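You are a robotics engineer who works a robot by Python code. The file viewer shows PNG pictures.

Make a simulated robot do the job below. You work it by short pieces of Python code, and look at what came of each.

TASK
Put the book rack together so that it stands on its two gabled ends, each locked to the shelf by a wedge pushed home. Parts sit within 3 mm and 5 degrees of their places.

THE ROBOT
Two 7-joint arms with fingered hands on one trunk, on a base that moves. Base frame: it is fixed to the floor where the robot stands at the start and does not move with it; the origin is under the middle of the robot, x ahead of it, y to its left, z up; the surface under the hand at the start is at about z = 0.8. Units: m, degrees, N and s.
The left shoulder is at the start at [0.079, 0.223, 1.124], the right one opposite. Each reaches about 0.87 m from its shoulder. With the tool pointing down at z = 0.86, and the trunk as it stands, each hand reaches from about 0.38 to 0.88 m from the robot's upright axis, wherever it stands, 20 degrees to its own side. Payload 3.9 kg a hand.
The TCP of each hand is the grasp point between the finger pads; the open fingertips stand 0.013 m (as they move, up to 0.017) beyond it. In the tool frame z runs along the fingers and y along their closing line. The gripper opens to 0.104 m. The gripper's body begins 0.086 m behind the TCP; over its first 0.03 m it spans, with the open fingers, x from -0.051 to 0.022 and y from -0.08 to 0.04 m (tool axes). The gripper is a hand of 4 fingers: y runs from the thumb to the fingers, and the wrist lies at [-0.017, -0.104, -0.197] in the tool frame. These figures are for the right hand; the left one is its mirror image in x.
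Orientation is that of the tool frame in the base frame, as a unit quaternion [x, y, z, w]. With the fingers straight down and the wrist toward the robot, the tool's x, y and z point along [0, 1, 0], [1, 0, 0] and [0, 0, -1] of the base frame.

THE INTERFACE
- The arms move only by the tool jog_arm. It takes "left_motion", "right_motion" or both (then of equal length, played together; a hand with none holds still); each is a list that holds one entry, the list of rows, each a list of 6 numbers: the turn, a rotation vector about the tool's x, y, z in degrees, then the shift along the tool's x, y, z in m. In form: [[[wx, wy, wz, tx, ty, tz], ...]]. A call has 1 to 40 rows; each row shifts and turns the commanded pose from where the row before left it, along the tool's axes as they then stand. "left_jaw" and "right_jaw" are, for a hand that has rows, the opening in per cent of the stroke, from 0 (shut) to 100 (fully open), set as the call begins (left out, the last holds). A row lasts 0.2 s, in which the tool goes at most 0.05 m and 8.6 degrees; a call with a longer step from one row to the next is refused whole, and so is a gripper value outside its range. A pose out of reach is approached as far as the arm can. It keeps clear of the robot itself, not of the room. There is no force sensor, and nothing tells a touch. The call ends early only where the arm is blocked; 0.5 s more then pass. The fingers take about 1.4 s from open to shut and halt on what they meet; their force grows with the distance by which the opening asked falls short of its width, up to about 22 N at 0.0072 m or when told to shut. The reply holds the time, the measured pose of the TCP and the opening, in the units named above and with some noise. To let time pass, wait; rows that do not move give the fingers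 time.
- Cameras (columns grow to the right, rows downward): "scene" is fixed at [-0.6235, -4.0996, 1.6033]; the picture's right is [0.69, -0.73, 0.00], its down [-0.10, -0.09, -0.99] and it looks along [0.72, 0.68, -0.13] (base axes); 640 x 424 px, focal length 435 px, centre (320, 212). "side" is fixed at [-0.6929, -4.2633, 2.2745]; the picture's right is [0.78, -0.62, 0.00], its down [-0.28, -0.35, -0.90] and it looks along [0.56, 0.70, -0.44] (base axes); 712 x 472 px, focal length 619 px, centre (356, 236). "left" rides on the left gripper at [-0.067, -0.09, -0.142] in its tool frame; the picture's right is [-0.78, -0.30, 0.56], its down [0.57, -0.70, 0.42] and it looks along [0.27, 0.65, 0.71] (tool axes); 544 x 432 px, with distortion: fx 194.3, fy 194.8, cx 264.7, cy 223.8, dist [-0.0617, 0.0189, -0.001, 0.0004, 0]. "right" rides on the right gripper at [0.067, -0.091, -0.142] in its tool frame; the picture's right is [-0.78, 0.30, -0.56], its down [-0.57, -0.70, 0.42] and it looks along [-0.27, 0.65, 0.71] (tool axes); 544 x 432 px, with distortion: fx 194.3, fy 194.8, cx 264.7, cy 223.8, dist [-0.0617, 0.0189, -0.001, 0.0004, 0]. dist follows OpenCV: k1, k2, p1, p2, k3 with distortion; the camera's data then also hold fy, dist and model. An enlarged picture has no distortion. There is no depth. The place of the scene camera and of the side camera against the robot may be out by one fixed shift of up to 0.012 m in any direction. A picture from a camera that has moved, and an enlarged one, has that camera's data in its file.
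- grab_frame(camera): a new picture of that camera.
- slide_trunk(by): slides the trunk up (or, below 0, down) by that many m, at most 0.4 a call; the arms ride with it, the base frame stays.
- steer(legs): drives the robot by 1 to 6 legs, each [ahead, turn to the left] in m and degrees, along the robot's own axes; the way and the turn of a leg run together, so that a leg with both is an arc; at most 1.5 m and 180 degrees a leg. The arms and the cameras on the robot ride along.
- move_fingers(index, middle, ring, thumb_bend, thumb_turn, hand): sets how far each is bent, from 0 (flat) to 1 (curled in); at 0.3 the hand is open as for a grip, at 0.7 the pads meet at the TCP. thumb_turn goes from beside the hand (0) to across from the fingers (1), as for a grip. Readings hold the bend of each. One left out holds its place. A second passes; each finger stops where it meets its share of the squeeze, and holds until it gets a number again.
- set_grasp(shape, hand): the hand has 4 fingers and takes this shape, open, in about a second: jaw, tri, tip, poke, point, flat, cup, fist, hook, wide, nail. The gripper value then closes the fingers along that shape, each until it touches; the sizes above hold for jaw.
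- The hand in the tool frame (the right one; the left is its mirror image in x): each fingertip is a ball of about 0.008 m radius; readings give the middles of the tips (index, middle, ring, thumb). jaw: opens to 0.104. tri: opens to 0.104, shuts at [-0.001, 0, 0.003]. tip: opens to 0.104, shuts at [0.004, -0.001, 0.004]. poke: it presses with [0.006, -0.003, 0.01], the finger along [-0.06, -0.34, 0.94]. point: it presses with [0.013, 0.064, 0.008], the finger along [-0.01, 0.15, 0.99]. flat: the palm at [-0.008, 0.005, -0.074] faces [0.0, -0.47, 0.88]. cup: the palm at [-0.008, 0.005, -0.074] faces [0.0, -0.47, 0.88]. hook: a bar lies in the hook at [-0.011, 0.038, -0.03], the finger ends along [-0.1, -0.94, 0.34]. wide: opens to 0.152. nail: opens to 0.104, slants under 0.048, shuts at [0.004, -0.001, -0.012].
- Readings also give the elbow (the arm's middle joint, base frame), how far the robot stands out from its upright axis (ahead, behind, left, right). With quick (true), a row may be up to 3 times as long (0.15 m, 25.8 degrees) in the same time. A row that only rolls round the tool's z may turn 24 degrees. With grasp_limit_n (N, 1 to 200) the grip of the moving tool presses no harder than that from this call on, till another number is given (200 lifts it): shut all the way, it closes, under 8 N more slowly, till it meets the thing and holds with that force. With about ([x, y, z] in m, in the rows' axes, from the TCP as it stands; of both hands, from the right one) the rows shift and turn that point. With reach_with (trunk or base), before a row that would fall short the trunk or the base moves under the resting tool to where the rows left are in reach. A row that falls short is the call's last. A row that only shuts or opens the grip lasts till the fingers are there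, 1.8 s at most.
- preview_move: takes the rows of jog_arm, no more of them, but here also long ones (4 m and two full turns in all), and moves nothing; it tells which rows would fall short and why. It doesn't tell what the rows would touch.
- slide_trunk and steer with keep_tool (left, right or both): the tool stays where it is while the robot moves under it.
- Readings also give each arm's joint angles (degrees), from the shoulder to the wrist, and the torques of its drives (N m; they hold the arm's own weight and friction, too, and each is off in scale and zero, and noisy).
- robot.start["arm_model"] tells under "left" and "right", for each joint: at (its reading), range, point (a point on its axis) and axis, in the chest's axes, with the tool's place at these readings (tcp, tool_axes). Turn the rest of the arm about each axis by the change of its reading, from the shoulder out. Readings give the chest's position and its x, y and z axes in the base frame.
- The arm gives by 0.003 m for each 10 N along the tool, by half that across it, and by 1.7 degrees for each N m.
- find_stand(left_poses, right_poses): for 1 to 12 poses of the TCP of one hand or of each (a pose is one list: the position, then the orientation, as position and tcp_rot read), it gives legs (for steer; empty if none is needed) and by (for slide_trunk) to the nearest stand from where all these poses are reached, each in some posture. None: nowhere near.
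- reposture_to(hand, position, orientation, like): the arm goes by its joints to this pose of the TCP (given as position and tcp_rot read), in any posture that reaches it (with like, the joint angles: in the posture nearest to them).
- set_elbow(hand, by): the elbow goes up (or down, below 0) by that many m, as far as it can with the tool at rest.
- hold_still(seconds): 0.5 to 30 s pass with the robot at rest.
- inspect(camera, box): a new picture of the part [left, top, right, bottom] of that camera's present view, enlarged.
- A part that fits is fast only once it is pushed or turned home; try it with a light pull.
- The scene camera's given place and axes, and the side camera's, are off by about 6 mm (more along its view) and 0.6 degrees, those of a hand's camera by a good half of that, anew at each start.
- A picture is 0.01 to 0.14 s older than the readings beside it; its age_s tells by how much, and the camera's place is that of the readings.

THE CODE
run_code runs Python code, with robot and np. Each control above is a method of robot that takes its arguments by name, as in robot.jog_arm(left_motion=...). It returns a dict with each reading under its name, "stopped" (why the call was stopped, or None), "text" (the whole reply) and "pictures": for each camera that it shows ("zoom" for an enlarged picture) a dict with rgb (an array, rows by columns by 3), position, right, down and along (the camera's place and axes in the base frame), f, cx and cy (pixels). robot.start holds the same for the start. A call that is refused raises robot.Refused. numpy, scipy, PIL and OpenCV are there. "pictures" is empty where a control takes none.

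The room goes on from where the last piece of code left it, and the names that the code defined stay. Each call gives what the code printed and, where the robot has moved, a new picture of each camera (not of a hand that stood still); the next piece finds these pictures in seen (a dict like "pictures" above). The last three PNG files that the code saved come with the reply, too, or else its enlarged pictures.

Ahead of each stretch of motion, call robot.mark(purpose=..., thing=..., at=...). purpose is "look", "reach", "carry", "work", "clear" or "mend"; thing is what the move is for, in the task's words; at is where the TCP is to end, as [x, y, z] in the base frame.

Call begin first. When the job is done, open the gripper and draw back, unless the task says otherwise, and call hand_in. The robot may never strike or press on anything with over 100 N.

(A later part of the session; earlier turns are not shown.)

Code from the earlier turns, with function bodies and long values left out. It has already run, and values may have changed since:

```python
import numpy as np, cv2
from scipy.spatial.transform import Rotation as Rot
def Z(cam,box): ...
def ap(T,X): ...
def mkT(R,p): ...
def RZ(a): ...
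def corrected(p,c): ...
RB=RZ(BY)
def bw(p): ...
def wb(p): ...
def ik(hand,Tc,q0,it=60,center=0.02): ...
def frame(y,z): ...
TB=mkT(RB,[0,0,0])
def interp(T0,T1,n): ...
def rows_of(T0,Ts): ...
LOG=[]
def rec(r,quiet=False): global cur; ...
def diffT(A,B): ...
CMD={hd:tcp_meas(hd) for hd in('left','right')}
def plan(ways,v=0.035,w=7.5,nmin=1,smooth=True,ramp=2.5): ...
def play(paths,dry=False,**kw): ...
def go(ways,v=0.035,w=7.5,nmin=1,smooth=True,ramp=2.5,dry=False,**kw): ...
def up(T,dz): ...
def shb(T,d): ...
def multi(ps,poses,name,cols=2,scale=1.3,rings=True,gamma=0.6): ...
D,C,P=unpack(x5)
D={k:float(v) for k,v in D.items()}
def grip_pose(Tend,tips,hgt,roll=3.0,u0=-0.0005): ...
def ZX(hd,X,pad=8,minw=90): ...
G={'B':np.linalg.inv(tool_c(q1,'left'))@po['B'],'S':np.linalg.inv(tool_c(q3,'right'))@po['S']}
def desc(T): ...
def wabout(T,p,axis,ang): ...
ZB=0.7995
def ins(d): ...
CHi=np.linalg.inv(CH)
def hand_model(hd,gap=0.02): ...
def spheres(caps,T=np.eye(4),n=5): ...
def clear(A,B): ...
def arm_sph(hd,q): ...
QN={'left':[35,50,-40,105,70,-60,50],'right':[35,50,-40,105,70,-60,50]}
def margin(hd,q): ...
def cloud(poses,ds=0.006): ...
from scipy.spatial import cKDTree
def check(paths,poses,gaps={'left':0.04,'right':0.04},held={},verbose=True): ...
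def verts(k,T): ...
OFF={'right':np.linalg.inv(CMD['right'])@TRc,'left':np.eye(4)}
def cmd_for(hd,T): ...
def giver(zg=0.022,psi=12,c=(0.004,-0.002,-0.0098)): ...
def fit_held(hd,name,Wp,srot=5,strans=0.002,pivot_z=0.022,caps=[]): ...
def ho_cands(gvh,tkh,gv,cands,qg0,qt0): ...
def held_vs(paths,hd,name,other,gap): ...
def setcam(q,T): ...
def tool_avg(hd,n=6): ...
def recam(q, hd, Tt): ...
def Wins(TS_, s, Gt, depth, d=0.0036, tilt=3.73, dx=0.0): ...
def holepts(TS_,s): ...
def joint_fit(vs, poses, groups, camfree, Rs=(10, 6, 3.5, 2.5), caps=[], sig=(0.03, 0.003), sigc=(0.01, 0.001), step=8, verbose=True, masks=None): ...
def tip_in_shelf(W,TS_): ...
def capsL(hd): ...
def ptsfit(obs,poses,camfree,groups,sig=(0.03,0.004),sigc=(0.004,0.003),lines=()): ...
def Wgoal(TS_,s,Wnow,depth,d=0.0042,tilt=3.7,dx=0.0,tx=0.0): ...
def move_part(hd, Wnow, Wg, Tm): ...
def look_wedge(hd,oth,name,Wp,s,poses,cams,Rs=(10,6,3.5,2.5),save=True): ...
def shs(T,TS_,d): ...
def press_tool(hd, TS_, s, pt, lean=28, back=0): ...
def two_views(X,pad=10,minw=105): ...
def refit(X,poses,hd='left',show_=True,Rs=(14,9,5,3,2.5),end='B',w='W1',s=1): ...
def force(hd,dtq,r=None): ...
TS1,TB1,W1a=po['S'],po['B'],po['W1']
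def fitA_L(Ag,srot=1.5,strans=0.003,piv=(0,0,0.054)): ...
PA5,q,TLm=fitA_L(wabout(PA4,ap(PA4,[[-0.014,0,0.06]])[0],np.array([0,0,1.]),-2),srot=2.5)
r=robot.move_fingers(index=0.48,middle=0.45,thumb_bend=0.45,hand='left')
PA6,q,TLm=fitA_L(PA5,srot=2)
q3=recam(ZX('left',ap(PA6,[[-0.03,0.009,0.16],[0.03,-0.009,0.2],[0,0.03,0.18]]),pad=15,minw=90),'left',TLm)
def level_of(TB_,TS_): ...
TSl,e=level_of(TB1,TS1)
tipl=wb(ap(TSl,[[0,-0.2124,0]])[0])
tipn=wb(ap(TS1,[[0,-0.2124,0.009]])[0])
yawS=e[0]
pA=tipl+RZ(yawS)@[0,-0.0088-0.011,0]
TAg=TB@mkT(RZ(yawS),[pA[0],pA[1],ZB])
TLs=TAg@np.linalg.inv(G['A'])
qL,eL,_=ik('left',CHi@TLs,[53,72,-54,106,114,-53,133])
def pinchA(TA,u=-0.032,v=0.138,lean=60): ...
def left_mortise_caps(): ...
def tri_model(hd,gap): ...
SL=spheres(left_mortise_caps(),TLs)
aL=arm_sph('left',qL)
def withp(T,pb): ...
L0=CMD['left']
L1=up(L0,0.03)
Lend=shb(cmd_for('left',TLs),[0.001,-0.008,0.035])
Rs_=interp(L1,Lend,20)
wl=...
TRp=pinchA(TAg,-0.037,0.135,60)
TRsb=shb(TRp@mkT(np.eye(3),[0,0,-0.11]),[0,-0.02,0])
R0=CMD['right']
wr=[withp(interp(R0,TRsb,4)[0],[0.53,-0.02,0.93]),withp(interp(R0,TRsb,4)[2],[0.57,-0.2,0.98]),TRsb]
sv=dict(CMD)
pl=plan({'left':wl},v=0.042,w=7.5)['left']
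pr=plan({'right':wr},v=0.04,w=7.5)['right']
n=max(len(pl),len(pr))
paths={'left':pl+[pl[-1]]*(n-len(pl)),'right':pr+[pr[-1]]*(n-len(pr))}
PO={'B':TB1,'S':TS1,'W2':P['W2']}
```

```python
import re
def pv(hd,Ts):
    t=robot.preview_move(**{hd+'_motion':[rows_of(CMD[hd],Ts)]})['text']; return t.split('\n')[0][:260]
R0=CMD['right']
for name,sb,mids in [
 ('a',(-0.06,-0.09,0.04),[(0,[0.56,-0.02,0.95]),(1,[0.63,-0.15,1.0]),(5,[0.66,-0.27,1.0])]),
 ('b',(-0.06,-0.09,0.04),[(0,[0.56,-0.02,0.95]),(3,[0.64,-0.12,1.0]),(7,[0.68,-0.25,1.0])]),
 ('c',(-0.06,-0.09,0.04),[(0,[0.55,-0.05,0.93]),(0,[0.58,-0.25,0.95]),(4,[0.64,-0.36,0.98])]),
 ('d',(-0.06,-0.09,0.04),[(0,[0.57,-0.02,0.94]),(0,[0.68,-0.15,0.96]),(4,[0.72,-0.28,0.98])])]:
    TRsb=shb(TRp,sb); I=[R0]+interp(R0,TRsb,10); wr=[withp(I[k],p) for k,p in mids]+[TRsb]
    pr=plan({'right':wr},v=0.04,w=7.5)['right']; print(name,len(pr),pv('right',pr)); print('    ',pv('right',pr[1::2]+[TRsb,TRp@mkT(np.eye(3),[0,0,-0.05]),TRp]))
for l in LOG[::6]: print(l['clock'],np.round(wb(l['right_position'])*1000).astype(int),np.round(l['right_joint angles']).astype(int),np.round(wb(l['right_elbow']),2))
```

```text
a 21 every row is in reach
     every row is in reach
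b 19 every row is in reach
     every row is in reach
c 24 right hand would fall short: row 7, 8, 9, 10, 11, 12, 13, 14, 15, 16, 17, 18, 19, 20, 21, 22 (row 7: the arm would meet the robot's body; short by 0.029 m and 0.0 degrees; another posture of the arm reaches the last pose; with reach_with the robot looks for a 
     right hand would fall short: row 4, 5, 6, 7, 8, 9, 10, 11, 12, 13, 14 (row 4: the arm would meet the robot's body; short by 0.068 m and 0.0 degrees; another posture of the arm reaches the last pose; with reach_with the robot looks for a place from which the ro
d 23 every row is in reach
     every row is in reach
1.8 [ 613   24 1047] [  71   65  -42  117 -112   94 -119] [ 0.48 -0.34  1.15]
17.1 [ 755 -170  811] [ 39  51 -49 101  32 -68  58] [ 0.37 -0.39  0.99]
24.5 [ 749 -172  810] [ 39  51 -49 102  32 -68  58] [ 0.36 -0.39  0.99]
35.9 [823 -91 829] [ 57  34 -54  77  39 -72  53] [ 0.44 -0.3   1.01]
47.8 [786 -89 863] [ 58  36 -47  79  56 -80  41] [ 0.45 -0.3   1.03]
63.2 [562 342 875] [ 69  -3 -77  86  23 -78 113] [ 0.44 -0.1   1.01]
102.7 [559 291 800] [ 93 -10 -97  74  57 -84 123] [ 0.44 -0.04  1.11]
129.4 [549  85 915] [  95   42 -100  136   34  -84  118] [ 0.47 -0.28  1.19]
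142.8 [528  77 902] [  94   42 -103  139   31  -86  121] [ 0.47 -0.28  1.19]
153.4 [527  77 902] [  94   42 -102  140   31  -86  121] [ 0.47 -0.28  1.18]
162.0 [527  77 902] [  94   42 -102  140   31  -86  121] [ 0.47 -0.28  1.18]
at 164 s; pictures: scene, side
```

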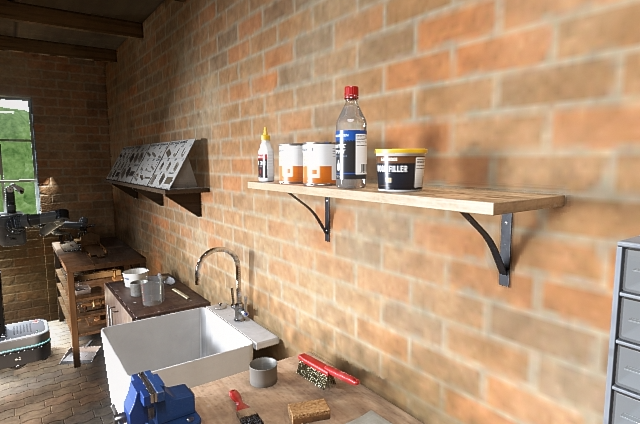

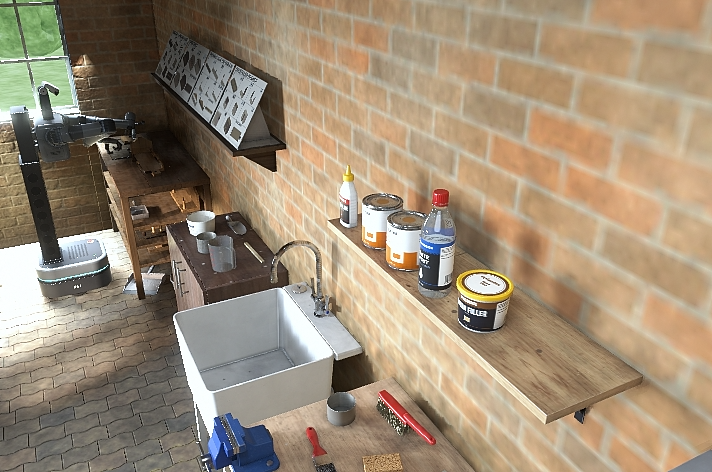

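```python
TRsb=shb(TRp,(-0.06,-0.09,0.04)); I=[R0]+interp(R0,TRsb,10); wr=[withp(I[k],p) for k,p in [(0,[0.56,-0.02,0.95]),(3,[0.64,-0.12,1.0]),(7,[0.68,-0.25,1.0])]]+[TRsb]
sv=dict(CMD); CMD['left']=L1
pl=plan({'left':wl},v=0.042,w=7.5)['left']; pr=plan({'right':wr},v=0.04,w=7.5)['right']; CMD.update(sv)
n=max(len(pl),len(pr)); paths={'left':pl+[pl[-1]]*(n-len(pl)),'right':pr+[pr[-1]]*(n-len(pr))}
c=held_vs(paths,'left','A','right',0.04); print(c)
ok=pv('left',[L1]+pl).startswith('every') and pv('right',pr).startswith('every') and c.min()>25; print(ok)
if ok:
    robot.mark(purpose='carry',thing='second gabled end',at=[round(float(x),3) for x in TLs[:3,3]])
    r=go({'left':[L1]},v=0.01)
    TLm=tool_avg('left',2); A1,q,TLm=fitA_L(TLm@G['A'],srot=3,strans=0.002,piv=(0,0,0.06))
    dd=diffT(TLm@G['A'],A1); print('shift in hand',np.round(dd,2)); multi([q],{'A':A1},'b.png',cols=1,scale=1.4)
    t=ap(np.linalg.inv(A1)@TLm,cur['left_fingertips'])
    if np.abs(dd[:3]).max()<6 and t[1,1]<0.005 and t[3,1]<0.0095 and wb(ap(A1,[[0,0,0.088]])[0])[2]>0.848:
        G['A']=np.linalg.inv(TLm)@A1
        r=play(paths)
        TLm=tool_avg('left',2); A2,q,TLm=fitA_L(TLm@G['A'],srot=4,strans=0.003,piv=(0,0,0.06)); print(desc(A2))
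        qR=ZX('right',np.r_[verts('A',A2),holepts(TS1,-1)],pad=15)
        multi([q,qR],{'A':A2,'S':TS1},'a.png',cols=2,scale=1.6)
```

```text
[439. 454. 477. 490. 490. 485. 480. 479. 478. 478. 480. 481. 474. 453. 430. 405. 379. 345. 305. 264. 225. 186. 149. 112.  77.  43.  15.   3.  17.  24.]
False
at 164 s; pictures: scene, side
```

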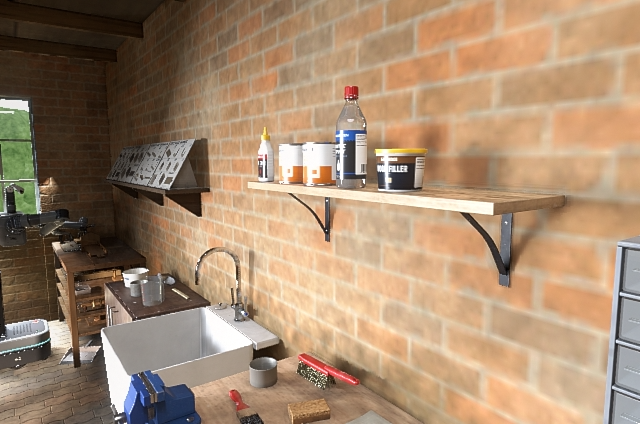

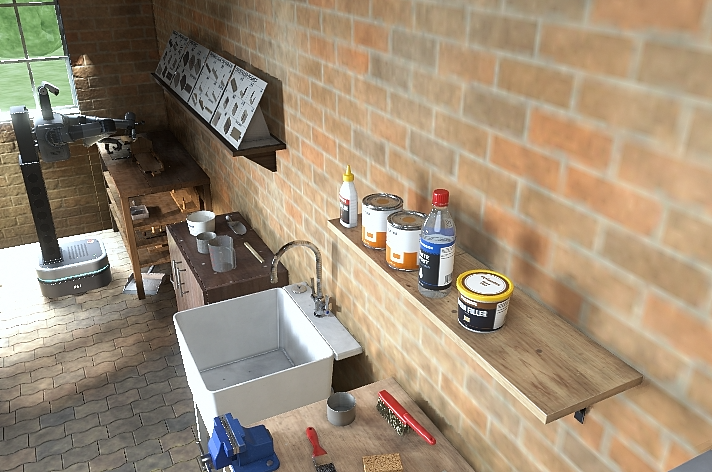

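```python
wl=[up(L0,0.06),withp(Rs_[9],[0.70,0.46,1.02]),withp(Rs_[17],[0.68,0.30,1.13]),withp(Lend,[0.69,0.07,1.135]),withp(Lend,[0.722,-0.14,1.07]),shb(Lend,[-0.002,0.028,0.055]),Lend]
TRsb=shb(TRp,(-0.075,-0.11,0.04)); I=[R0]+interp(R0,TRsb,10); wr=[withp(I[k],p) for k,p in [(0,[0.56,-0.02,0.95]),(3,[0.64,-0.12,1.0]),(7,[0.67,-0.26,1.0])]]+[TRsb]
sv=dict(CMD); CMD['left']=L1
pl=plan({'left':wl},v=0.042,w=7.5)['left']; pr=plan({'right':wr},v=0.04,w=7.5)['right']; CMD.update(sv)
n=max(len(pl),len(pr)); paths={'left':pl+[pl[-1]]*(n-len(pl)),'right':pr+[pr[-1]]*(n-len(pr))}
c=held_vs(paths,'left','A','right',0.04); print(c)
tree=cKDTree(cloud(PO)); c2=np.array([tree.query(cloud({'A':T@G['A']},0.012))[0].min() for T in pl]); print(np.round(c2*1000))
a,b=pv('left',[L1]+pl),pv('right',pr+[shb(TRp,(-0.065,0,0.038)),TRp]); print(a,b)
ok=a.startswith('every') and b.startswith('every') and c.min()>25 and c2.min()>0.028; print(ok)
if ok:
    robot.mark(purpose='carry',thing='second gabled end',at=[round(float(x),3) for x in TLs[:3,3]])
    r=go({'left':[L1]},v=0.01)
    TLm=tool_avg('left',2); A1,q,TLm=fitA_L(TLm@G['A'],srot=3,strans=0.002,piv=(0,0,0.06))
    dd=diffT(TLm@G['A'],A1); print('shift in hand',np.round(dd,2)); multi([q],{'A':A1},'b.png',cols=1,scale=1.4)
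    t=ap(np.linalg.inv(A1)@TLm,cur['left_fingertips'])
    if np.abs(dd[:3]).max()<6 and t[1,1]<0.005 and t[3,1]<0.0095 and wb(ap(A1,[[0,0,0.088]])[0])[2]>0.848:
        G['A']=np.linalg.inv(TLm)@A1
        r=play(paths)
        TLm=tool_avg('left',2); A2,q,TLm=fitA_L(TLm@G['A'],srot=4,strans=0.003,piv=(0,0,0.06)); print(desc(A2))
        qR=ZX('right',np.r_[verts('A',A2),holepts(TS1,-1)],pad=15)
        multi([q,qR],{'A':A2,'S':TS1},'a.png',cols=2,scale=1.6)
```

```text
[439. 454. 476. 489. 488. 482. 477. 476. 475. 476. 479. 480. 470. 451. 428. 404. 379. 346. 307. 266. 227. 189. 153. 117.  84.  58.  38.  37.  40.]
[ 60.  79. 102. 118. 125. 120. 111. 114. 132. 153. 183. 214. 174. 131.  90.  56.  46.  52.  79. 113. 134. 125. 113. 100.  82.  67.  53.  35.  32.]
every row is in reach every row is in reach
True
t 165.8 rows 6 stopped None
  left meas-cmd (deg,mm bench) [-0.04 -0.01  0.14 -0.4  -2.5  -0.37] q [45.5, 65.5, -46.3, 75.2, 43.2, -97.2, 103.0] w 0.1072
   tips [[-13.0, 62.6, 1.5], [11.4, 50.8, 4.0], [37.9, 92.1, -17.9], [-1.7, -60.0, -0.1]] tq [16.59, 12.53, 6.16, 2.83, -1.33, 0.02, 0.01]
search A [31.5, 29.8, 29.6] of 90 [ 8.  -2.9  0.7  3.4 -3.1  1.5]
track n 55 inl 35 med 0.48
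   A moved [-0.21  0.82  1.91 -1.19 -0.35  1.24] sd [0.33 0.25 0.8  0.54 0.47 0.14]
tips in A [[8.0, 4.5, 51.5], [-16.7, 6.1, 62.9], [-40.2, 24.7, 18.2], [-4.9, 24.1, 172.4]]
shift in hand [ 7.89 -2.23 -2.19  5.26 -3.01  4.81]
at 166 s; pictures: scene, left, side, b.png
```

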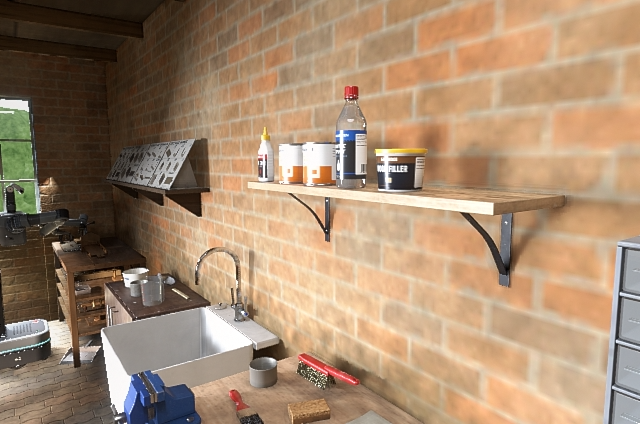

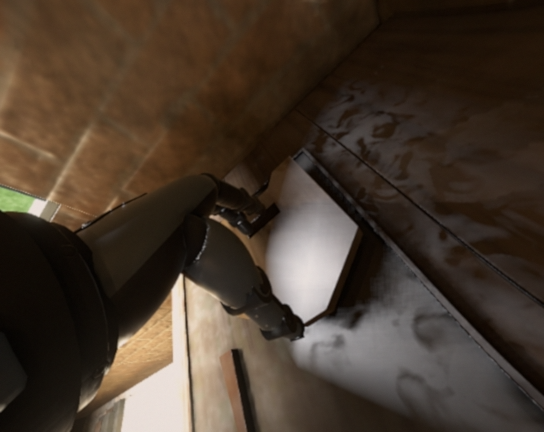

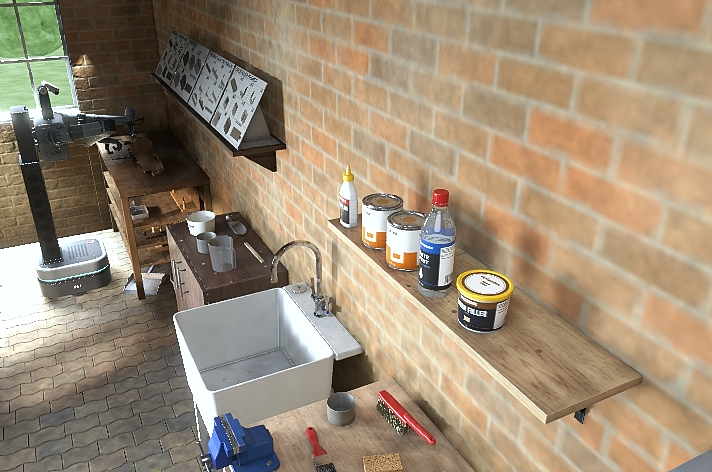

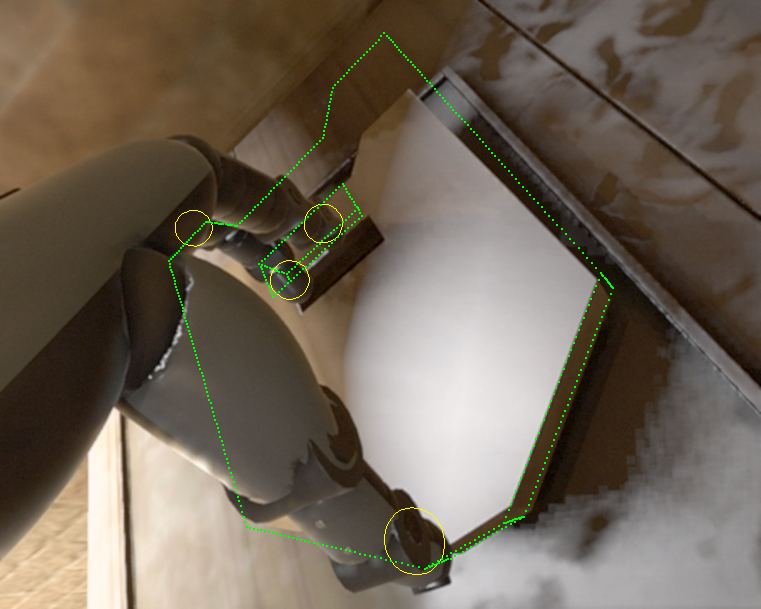

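```python
PA7,q,TLm=fitA_L(PA6,srot=3,strans=0.004,piv=(0,0,0.06)); print(np.round(diffT(PA6,PA7),2),np.round(diffT(P['A'],PA7),2)); print(cur['left_bend'])
q4=corrected(Z('side',[112,125,142,150]),C['side'])
q2=recam(ZX('left',ap(PA7,[[-0.03,0.009,0.04],[0.03,0.009,0.07],[0,0.04,0.05]]),pad=5,minw=70),'left',TLm)
q5=corrected(Z('scene',[55,222,95,255]),C['scene'])
multi([q,q2,q4,q5],{'A':PA7},'a.png',cols=2,scale=1.5)
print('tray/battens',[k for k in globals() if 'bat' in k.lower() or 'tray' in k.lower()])
```

```text
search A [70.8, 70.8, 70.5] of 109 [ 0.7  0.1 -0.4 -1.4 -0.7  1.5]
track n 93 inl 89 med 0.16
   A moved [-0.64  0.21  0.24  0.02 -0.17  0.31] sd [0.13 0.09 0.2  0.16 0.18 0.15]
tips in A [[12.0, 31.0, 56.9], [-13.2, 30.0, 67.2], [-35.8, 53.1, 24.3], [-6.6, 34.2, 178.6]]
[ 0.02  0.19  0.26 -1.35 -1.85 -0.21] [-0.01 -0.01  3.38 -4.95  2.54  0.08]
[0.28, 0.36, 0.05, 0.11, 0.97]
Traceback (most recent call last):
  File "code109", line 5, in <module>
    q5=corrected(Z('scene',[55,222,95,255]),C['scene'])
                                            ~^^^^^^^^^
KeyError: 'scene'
at 166 s; pictures: 836_zoom.png, 838_zoom.png, 839_zoom.png
```

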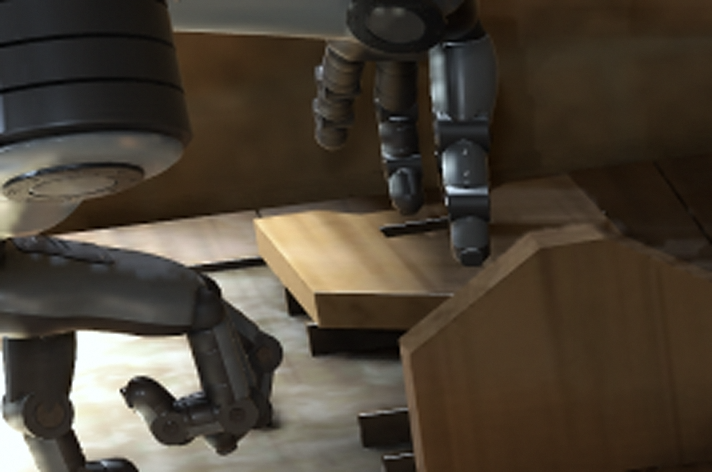

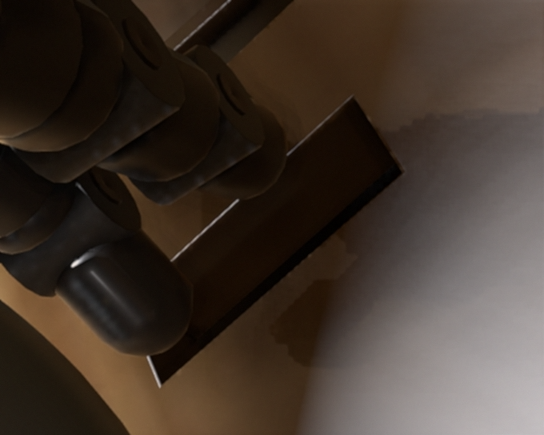

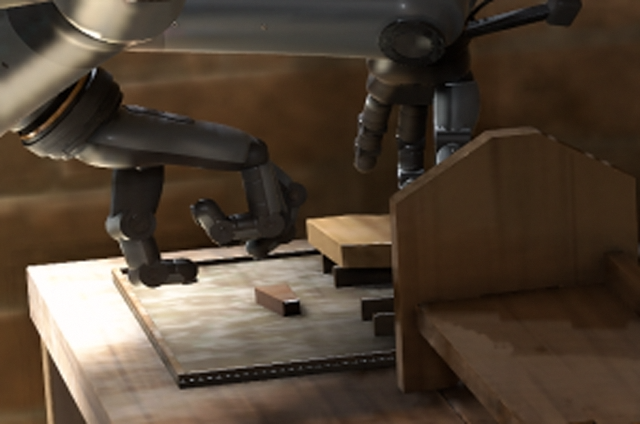

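```python
OFF['left']=np.linalg.inv(CMD['left'])@TLm
def gripA(A,tips,hgt,pitch=1.5,roll=3.0):
    T=grip_pose(A,tips,hgt,roll=roll); c=ap(T,[np.array(tips)[:2].mean(0)])[0]
    return min((wabout(T,c,A[:3,0],s*pitch) for s in(1,-1)),key=lambda T:ap(T,[[0,-0.06,0]])[0][2])
TgA=gripA(PA7,[[-0.0125,0.0615,0.0025],[0.011,0.0625,0.004]],0.0)
robot.mark(purpose='mend',thing='second gabled end',at=[round(float(x),3) for x in TgA[:3,3]])
r=robot.set_grasp(shape='jaw',hand='left'); rec(r,True)
r=go({'left':[cmd_for('left',up(TgA,0.026))]},nmin=3,w=2.5,grasp_limit_n=200)
r=robot.move_fingers(index=0.275,middle=0.285,ring=0.05,thumb_bend=0.15,hand='left'); rec(r,True); print(r['clock'],r['left_bend'],r['left_fingertips'])
PA8,q,TLm=fitA_L(PA7,srot=0.5,strans=0.001)
multi([q],{'A':PA8},'a.png',cols=1,scale=1.4)
```

```text
t 168.7 rows 4 stopped None
  left meas-cmd (deg,mm bench) [ 0.29 -0.12  0.01  1.6  -1.72  0.84] q [46.7, 63.2, -47.7, 72.2, 40.9, -98.3, 105.9] w 0.0938
   tips [[-12.3, 58.8, 3.0], [11.1, 59.9, 4.0], [34.9, 59.0, -0.4], [0.5, -60.1, 1.7]] tq [17.39, 12.23, 5.62, 3.3, -1.38, -0.11, 0.09]
170.2 [0.28, 0.28, 0.06, 0.17, 0.98] [[-0.0131, 0.0621, 0.0021], [0.0109, 0.063, 0.004], [0.0385, 0.0907, -0.0184], [0.0013, -0.0708, -0.0026]]
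search A [63.7, 61.5, 60.6] of 115 [-0.1  0.3  0.1  0.7  0.4 -1.1]
track n 92 inl 83 med 0.12
   A moved [ 0.12 -0.32  0.33  2.12 -0.32 -2.15] sd [0.13 0.09 0.21 0.15 0.21 0.15]
tips in A [[12.4, 28.0, 54.6], [-11.7, 27.5, 53.6], [-38.0, 52.2, 26.7], [-1.8, 29.5, 187.6]]
at 170 s; pictures: scene, left, side, a.png
```

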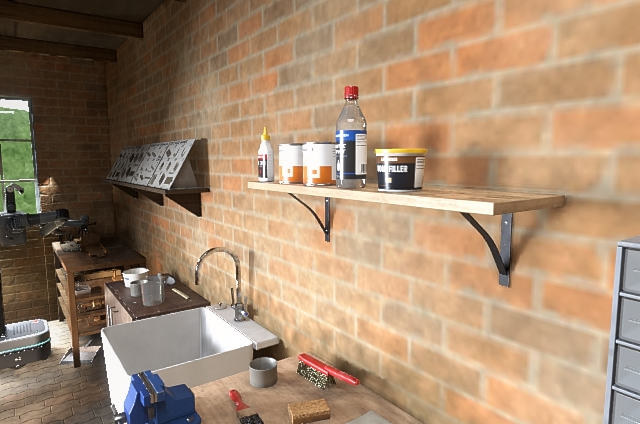

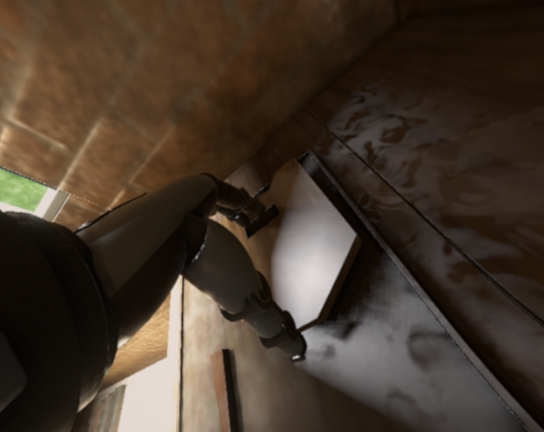

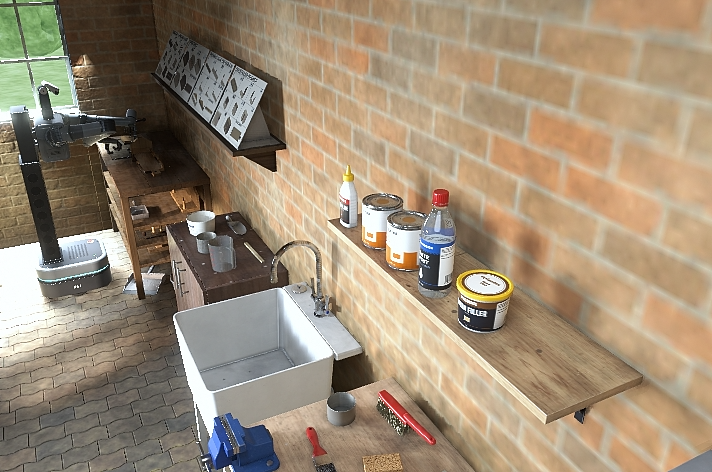

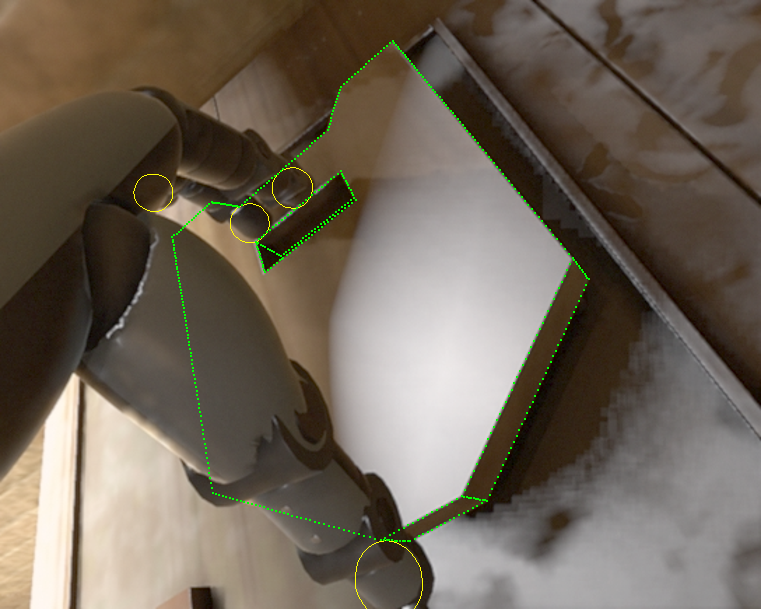

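```python
t=ap(np.linalg.inv(PA8)@TLm,cur['left_fingertips']); err=np.array([0.0,-0.0003,D['m0']+D['mh']/2-0.0003])-t[:2].mean(0); e=PA8[:3,:3]@err; print(err)
T1=CMD['left'].copy(); T1[:3,3]+=[e[0],e[1],-0.008]; T2=CMD['left'].copy(); T2[:3,3]+=e
tq0=np.array(cur['left_joint torques'])
r=go({'left':[T1,T2]},v=0.006)
PA9,q,TLm=fitA_L(PA8,srot=1.5,strans=0.002); print(np.round(diffT(PA8,PA9),2),force('left',np.array(cur['left_joint torques'])-tq0))
q2=recam(ZX('left',ap(PA9,[[-0.03,0.009,0.04],[0.03,0.009,0.07],[0,0.03,0.05]]),pad=5,minw=70),'left',TLm)
multi([q,q2],{'A':PA9},'a.png',cols=2,scale=1.6)
```

```text
[-0.0004 -0.0281 -0.0003]
t 172.3 rows 8 stopped None
  left meas-cmd (deg,mm bench) [ 0.5  -0.27  0.02  0.81 -1.25  3.34] q [45.1, 61.6, -48.4, 70.5, 39.6, -95.8, 107.0] w 0.1201
   tips [[-12.6, 62.9, 1.6], [11.7, 61.8, 3.6], [37.7, 92.0, -17.6], [0.9, -71.5, -3.8]] tq [14.38, 11.71, 4.6, 2.9, -0.93, -0.14, 0.05]
search A [52.9, 52.2, 49.8] of 83 [-0.2 -0.8  0.2 -1.4  0.  -0.5]
track n 70 inl 69 med 0.07
   A moved [ 0.02 -0.4  -0.09  0.39  0.09 -0.48] sd [0.12 0.09 0.25 0.16 0.28 0.2 ]
tips in A [[11.0, 3.0, 54.0], [-13.4, 2.3, 55.5], [-38.7, 26.0, 26.7], [0.3, 4.0, 188.8]]
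[-0.14 -0.08 -1.15 -0.34  0.95 -0.03] [-0.9  0.8 -3.7]
at 172 s; pictures: scene, left, side, a.png
```

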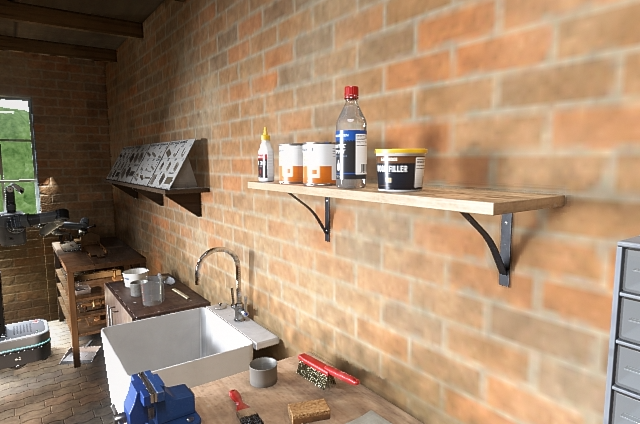

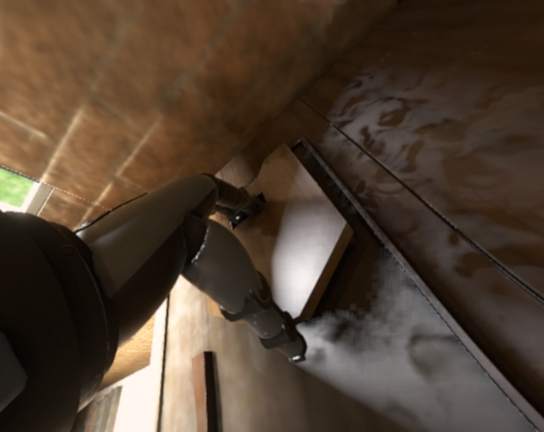

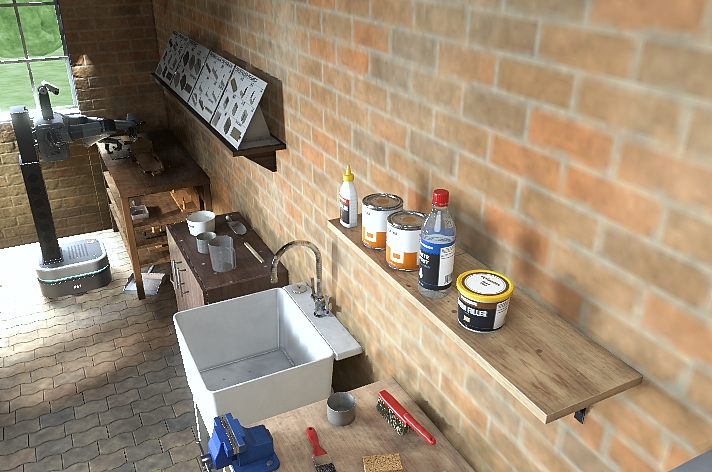

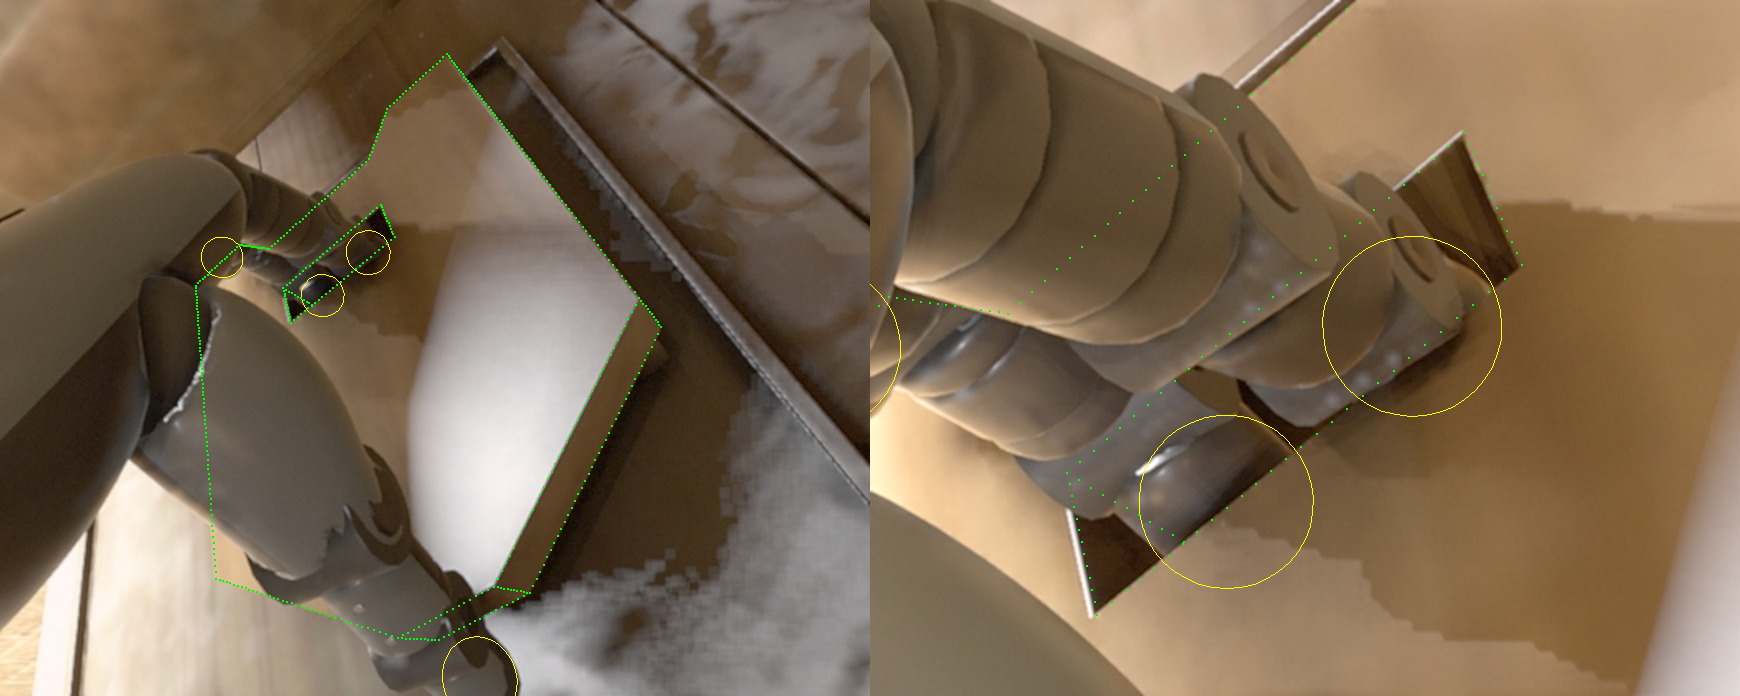

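```python
r=robot.move_fingers(index=0.45,middle=0.45,thumb_bend=0.45,hand='left'); rec(r,True); print(r['clock'],r['left_bend'],r['left_fingertips'])
PA10,q,TLm=fitA_L(PA9,srot=2); print(np.round(diffT(PA9,PA10),2),force('left',np.array(cur['left_joint torques'])-tq0))
q3=recam(ZX('left',ap(PA10,[[-0.03,0.009,0.16],[0.03,-0.009,0.2],[0,0.03,0.18]]),pad=15,minw=90),'left',TLm)
multi([q,q3],{'A':PA10},'a.png',cols=2,scale=1.6)
```

```text
173.3 [0.26, 0.3, 0.05, 0.01, 0.97] [[-0.0133, 0.0635, 0.0013], [0.0114, 0.061, 0.0037], [0.0377, 0.092, -0.0176], [-0.0003, -0.065, -0.0013]]
search A [62.5, 62.4, 62.4] of 97 [ 0.1 -0.2 -0.1  1.3  0.2 -1.5]
track n 71 inl 67 med 0.07
   A moved [-0.42  0.2  -0.2  -0.06  0.29  0.21] sd [0.11 0.09 0.25 0.16 0.29 0.2 ]
tips in A [[11.6, 2.4, 54.5], [-13.2, 1.2, 57.3], [-38.8, 25.3, 27.9], [0.9, -0.6, 183.2]]
[-0.37  0.24  0.03  1.39  1.38  0.59] [-0.5  0.2 -2.8]
at 173 s; pictures: scene, left, side, a.png
```

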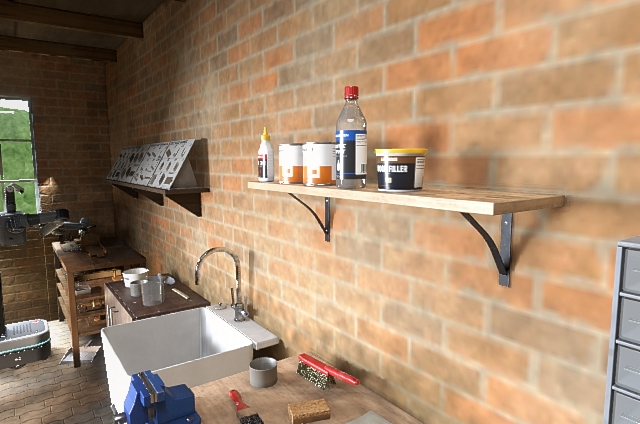

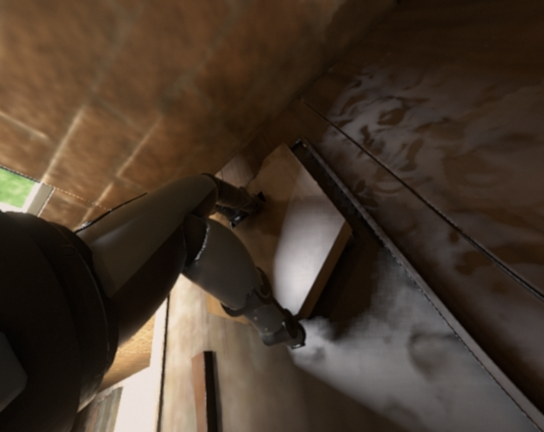

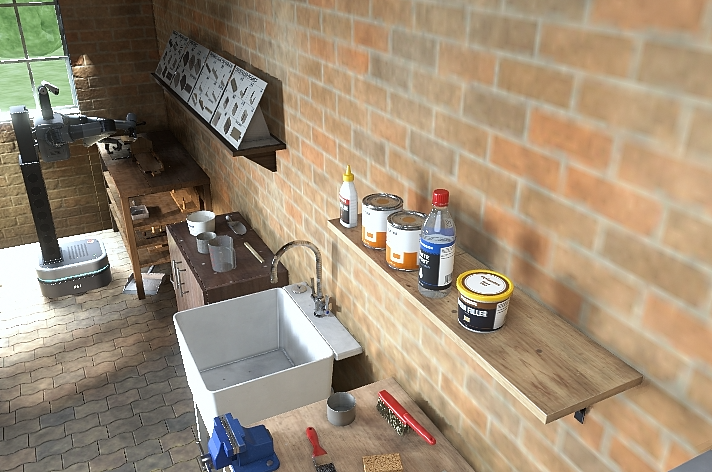

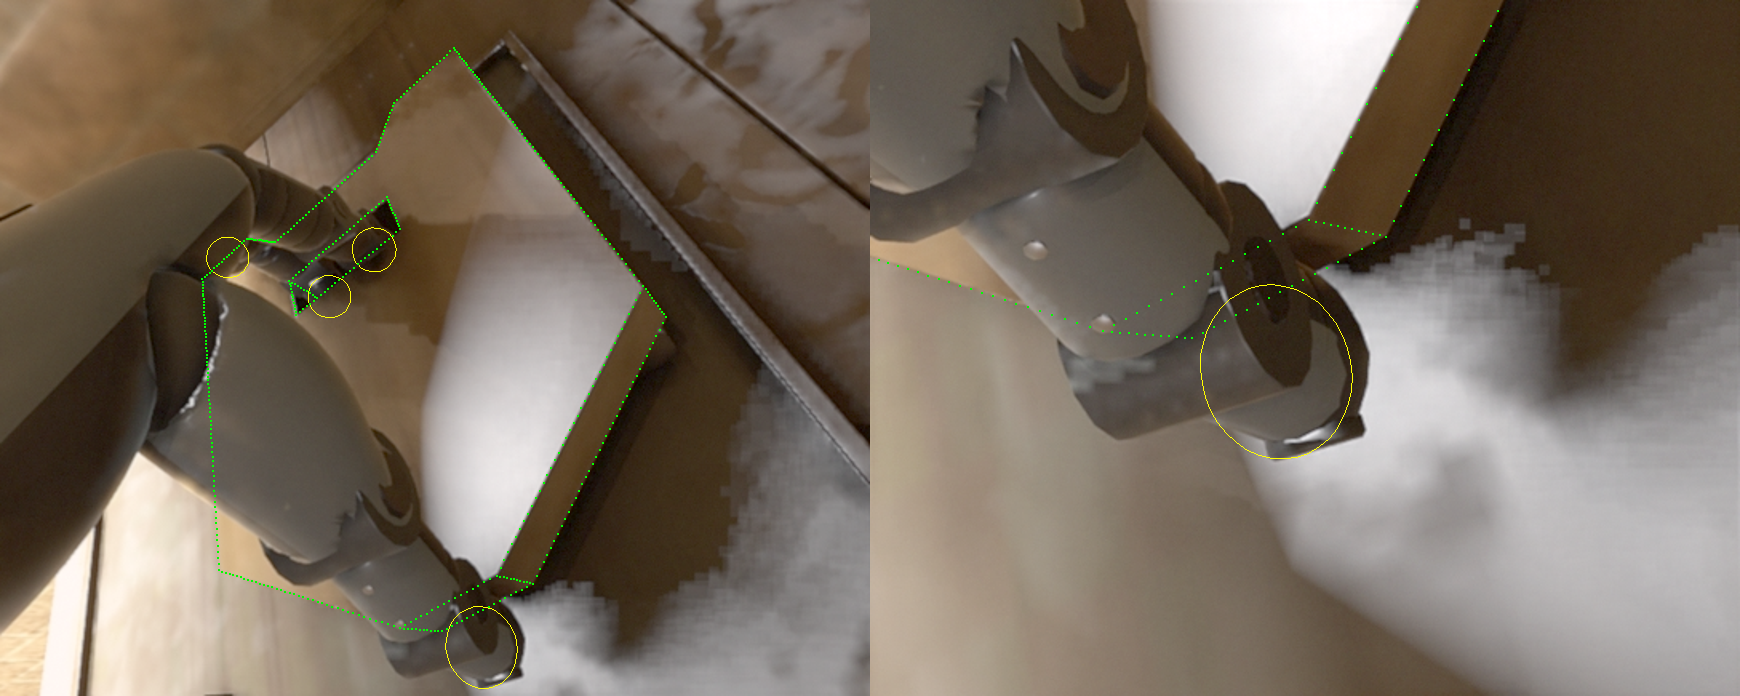

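```python
G['A']=np.linalg.inv(TLm)@PA10; OFF['left']=mkT(np.eye(3),[0,0,0]); TLs=TAg@np.linalg.inv(G['A'])
L0=CMD['left']; L1=up(L0,0.033); Lend=shb(TLs,[0.001,-0.007,0.035]); Rs_=interp(L1,Lend,20)
wl=[withp(Rs_[2],[0.712,0.555,0.90]),withp(Rs_[10],[0.70,0.46,1.02]),withp(Rs_[17],[0.68,0.30,1.13]),withp(Lend,[0.69,0.07,1.135]),withp(Lend,[0.722,-0.14,1.07]),shb(Lend,[-0.002,0.028,0.055]),Lend]
sv=dict(CMD); CMD['left']=L1
pl=plan({'left':wl},v=0.042,w=7.5)['left']; CMD.update(sv)
n=max(len(pl),len(pr)); paths={'left':pl+[pl[-1]]*(n-len(pl)),'right':pr+[pr[-1]]*(n-len(pr))}
c=held_vs(paths,'left','A','right',0.04); c2=np.array([tree.query(cloud({'A':T@G['A']},0.012))[0].min() for T in pl]); print(c.min(),np.round(c2*1000),[int(1000*(verts('A',T@G['A'])[:,2].min()-ZB)) for T in pl])
a=pv('left',[L1]+pl); print(a)
if a.startswith('every') and c.min()>25 and c2.min()>0.028:
    robot.mark(purpose='carry',thing='second gabled end',at=[round(float(x),3) for x in TLs[:3,3]])
    r=go({'left':[L1]},v=0.009)
    TLm=tool_avg('left',2); A1,q,TLm=fitA_L(TLm@G['A'],srot=3,strans=0.002,piv=(0,0,0.06))
    dd=diffT(TLm@G['A'],A1); print('shift in hand',np.round(dd,2)); multi([q],{'A':A1},'b.png',cols=1,scale=1.4)
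    t=ap(np.linalg.inv(A1)@TLm,cur['left_fingertips'])
    if np.abs(dd[:3]).max()<5 and t[1,1]<0.0045 and t[3,1]<0.007 and cur['left_fingertips'][1][1]>0.056 and wb(ap(A1,[[0,0,0.088]])[0])[2]>0.848:
        G['A']=np.linalg.inv(TLm)@A1
        r=play(paths)
        TLm=tool_avg('left',2); A2,q,TLm=fitA_L(TLm@G['A'],srot=4,strans=0.003,piv=(0,0,0.06)); print(desc(A2))
        qR=ZX('right',np.r_[verts('A',A2),holepts(TS1,-1)],pad=15)
        multi([q,qR],{'A':A2,'S':TS1},'a.png',cols=2,scale=1.6)
```

```text
38.0 [ 59.  68.  85.  99. 107. 104. 101. 111. 132. 155. 186. 212. 169. 127.  86.  53.  43.  51.  78. 111. 132. 122. 110.  98.  81.  65.  53.  35.  31.] [50, 53, 60, 70, 83, 97, 111, 126, 147, 170, 191, 207, 212, 213, 215, 215, 216, 217, 215, 207, 196, 181, 164, 147, 125, 99, 65, 42, 35]
every row is in reach
t 175.0 rows 7 stopped None
  left meas-cmd (deg,mm bench) [ 0.04 -0.12 -0.01  0.48 -1.25 -0.51] q [46.4, 63.2, -46.5, 72.5, 40.6, -98.9, 105.3] w 0.1118
   tips [[-12.9, 61.2, 1.9], [11.5, 59.1, 3.7], [37.7, 92.0, -17.6], [-1.2, -65.1, -0.5]] tq [18.1, 13.84, 6.58, 3.54, -1.84, -0.14, 0.09]
search A [31.8, 31.5, 28.5] of 79 [ -4.1   0.  -11.1  -2.3  -5.5   1.5]
track n 72 inl 69 med 0.14
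   A moved [ 0.7  -0.03 -2.69  0.73 -0.38 -1.27] sd [0.11 0.11 0.28 0.16 0.27 0.13]
tips in A [[10.6, 11.6, 57.0], [-12.9, 5.0, 59.4], [-43.9, 24.2, 29.4], [3.5, -1.1, 183.1]]
shift in hand [ -3.93  13.6   -0.48  -2.06  -0.69 -10.32]
at 175 s; pictures: scene, left, side, b.png
```

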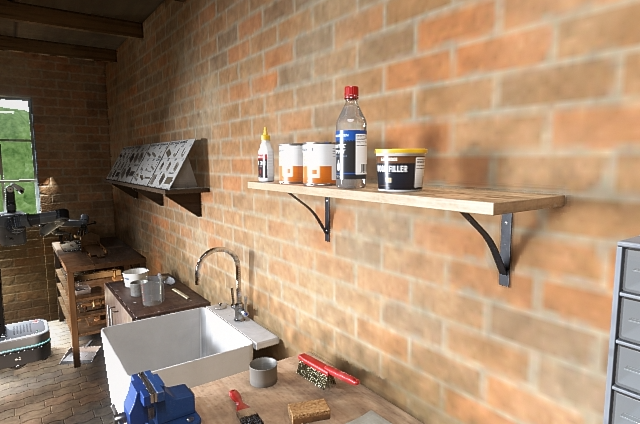

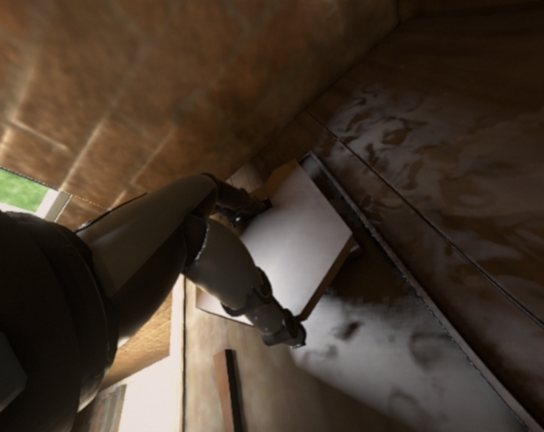

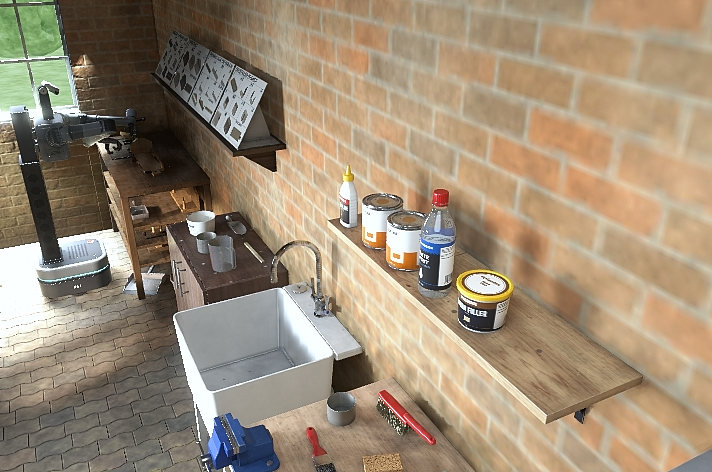

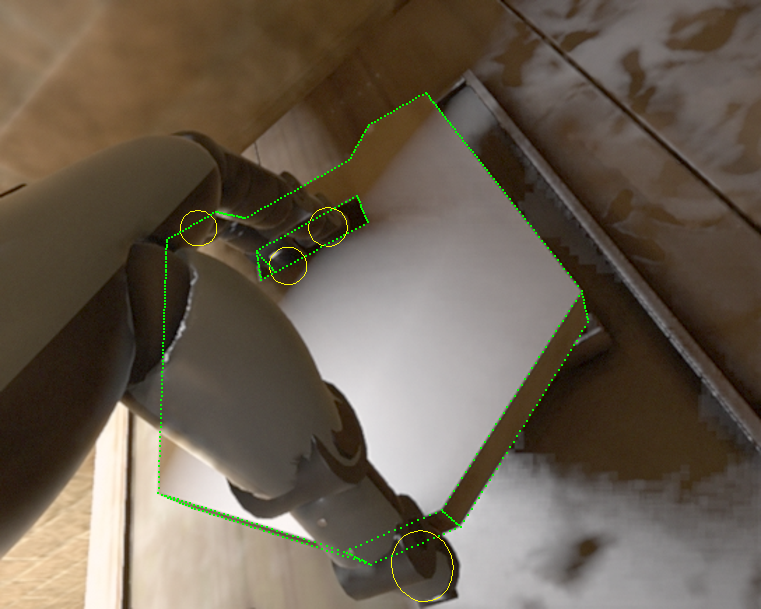

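```python
A1,q,TLm=fitA_L(A1,srot=2,strans=0.002,piv=(0,0,0.06)); print('low corner over battens',np.round((verts('A',A1)[:,2].min()-(PA10[2,3]-0.0088))*1000,1))
t=ap(np.linalg.inv(A1)@TLm,cur['left_fingertips'])
if t[1,1]<0.0075:
    zi=ap(TLm,cur['left_fingertips'])[0,2]; dz=PA10[2,3]+0.0052-zi; print(dz)
    robot.mark(purpose='mend',thing='second gabled end',at=[round(float(x),3) for x in up(TLm,dz)[:3,3]])
    r=go({'left':[up(CMD['left'],dz-0.001)]},v=0.005)
    PA11,q,TLm=fitA_L(PA10,srot=2,strans=0.002); print(np.round(diffT(PA10,PA11),2))
q2=recam(ZX('left',ap(PA10,[[-0.03,0.009,0.04],[0.03,0.009,0.07],[0,0.03,0.05]]),pad=5,minw=70),'left',TLm)
multi([q,q2],{'A':PA11},'a.png',cols=2,scale=1.6)
```

```text
search A [57.9, 57.9, 57.7] of 88 [-0.1 -0.5  0.3 -0.4 -0.4 -0.3]
track n 73 inl 73 med 0.17
   A moved [ 0.09  0.51 -0.75 -0.1   0.78  0.24] sd [0.1  0.1  0.29 0.15 0.3  0.12]
tips in A [[10.5, 11.4, 57.1], [-13.0, 4.7, 59.4], [-44.0, 23.6, 29.5], [3.4, -1.3, 183.1]]
low corner over battens 0.4
-0.026060413374487168
t 176.8 rows 8 stopped None
  left meas-cmd (deg,mm bench) [ 0.34 -0.33 -0.05  2.04 -0.66  1.7 ] q [45.2, 61.7, -48.2, 70.7, 39.7, -96.1, 106.8] w 0.1125
   tips [[-12.7, 61.9, 0.8], [11.5, 59.1, 3.7], [37.7, 92.0, -17.6], [-1.2, -65.1, -0.5]] tq [16.59, 11.86, 5.15, 2.59, -1.21, -0.07, -0.02]
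search A [43.9, 42.4, 41.9] of 73 [-1.   0.3  0.1 -0.3 -0.5  0.4]
track n 69 inl 66 med 0.07
   A moved [-1.9   0.57 -0.36 -0.45 -2.27  0.24] sd [0.11 0.09 0.24 0.16 0.27 0.22]
tips in A [[11.7, 7.7, 56.0], [-12.6, 5.7, 58.7], [-37.8, 31.0, 28.0], [0.6, -2.0, 182.6]]
[-2.88  0.13  0.88 -0.99 -0.77 -3.68]
at 177 s; pictures: scene, left, side, a.png
```

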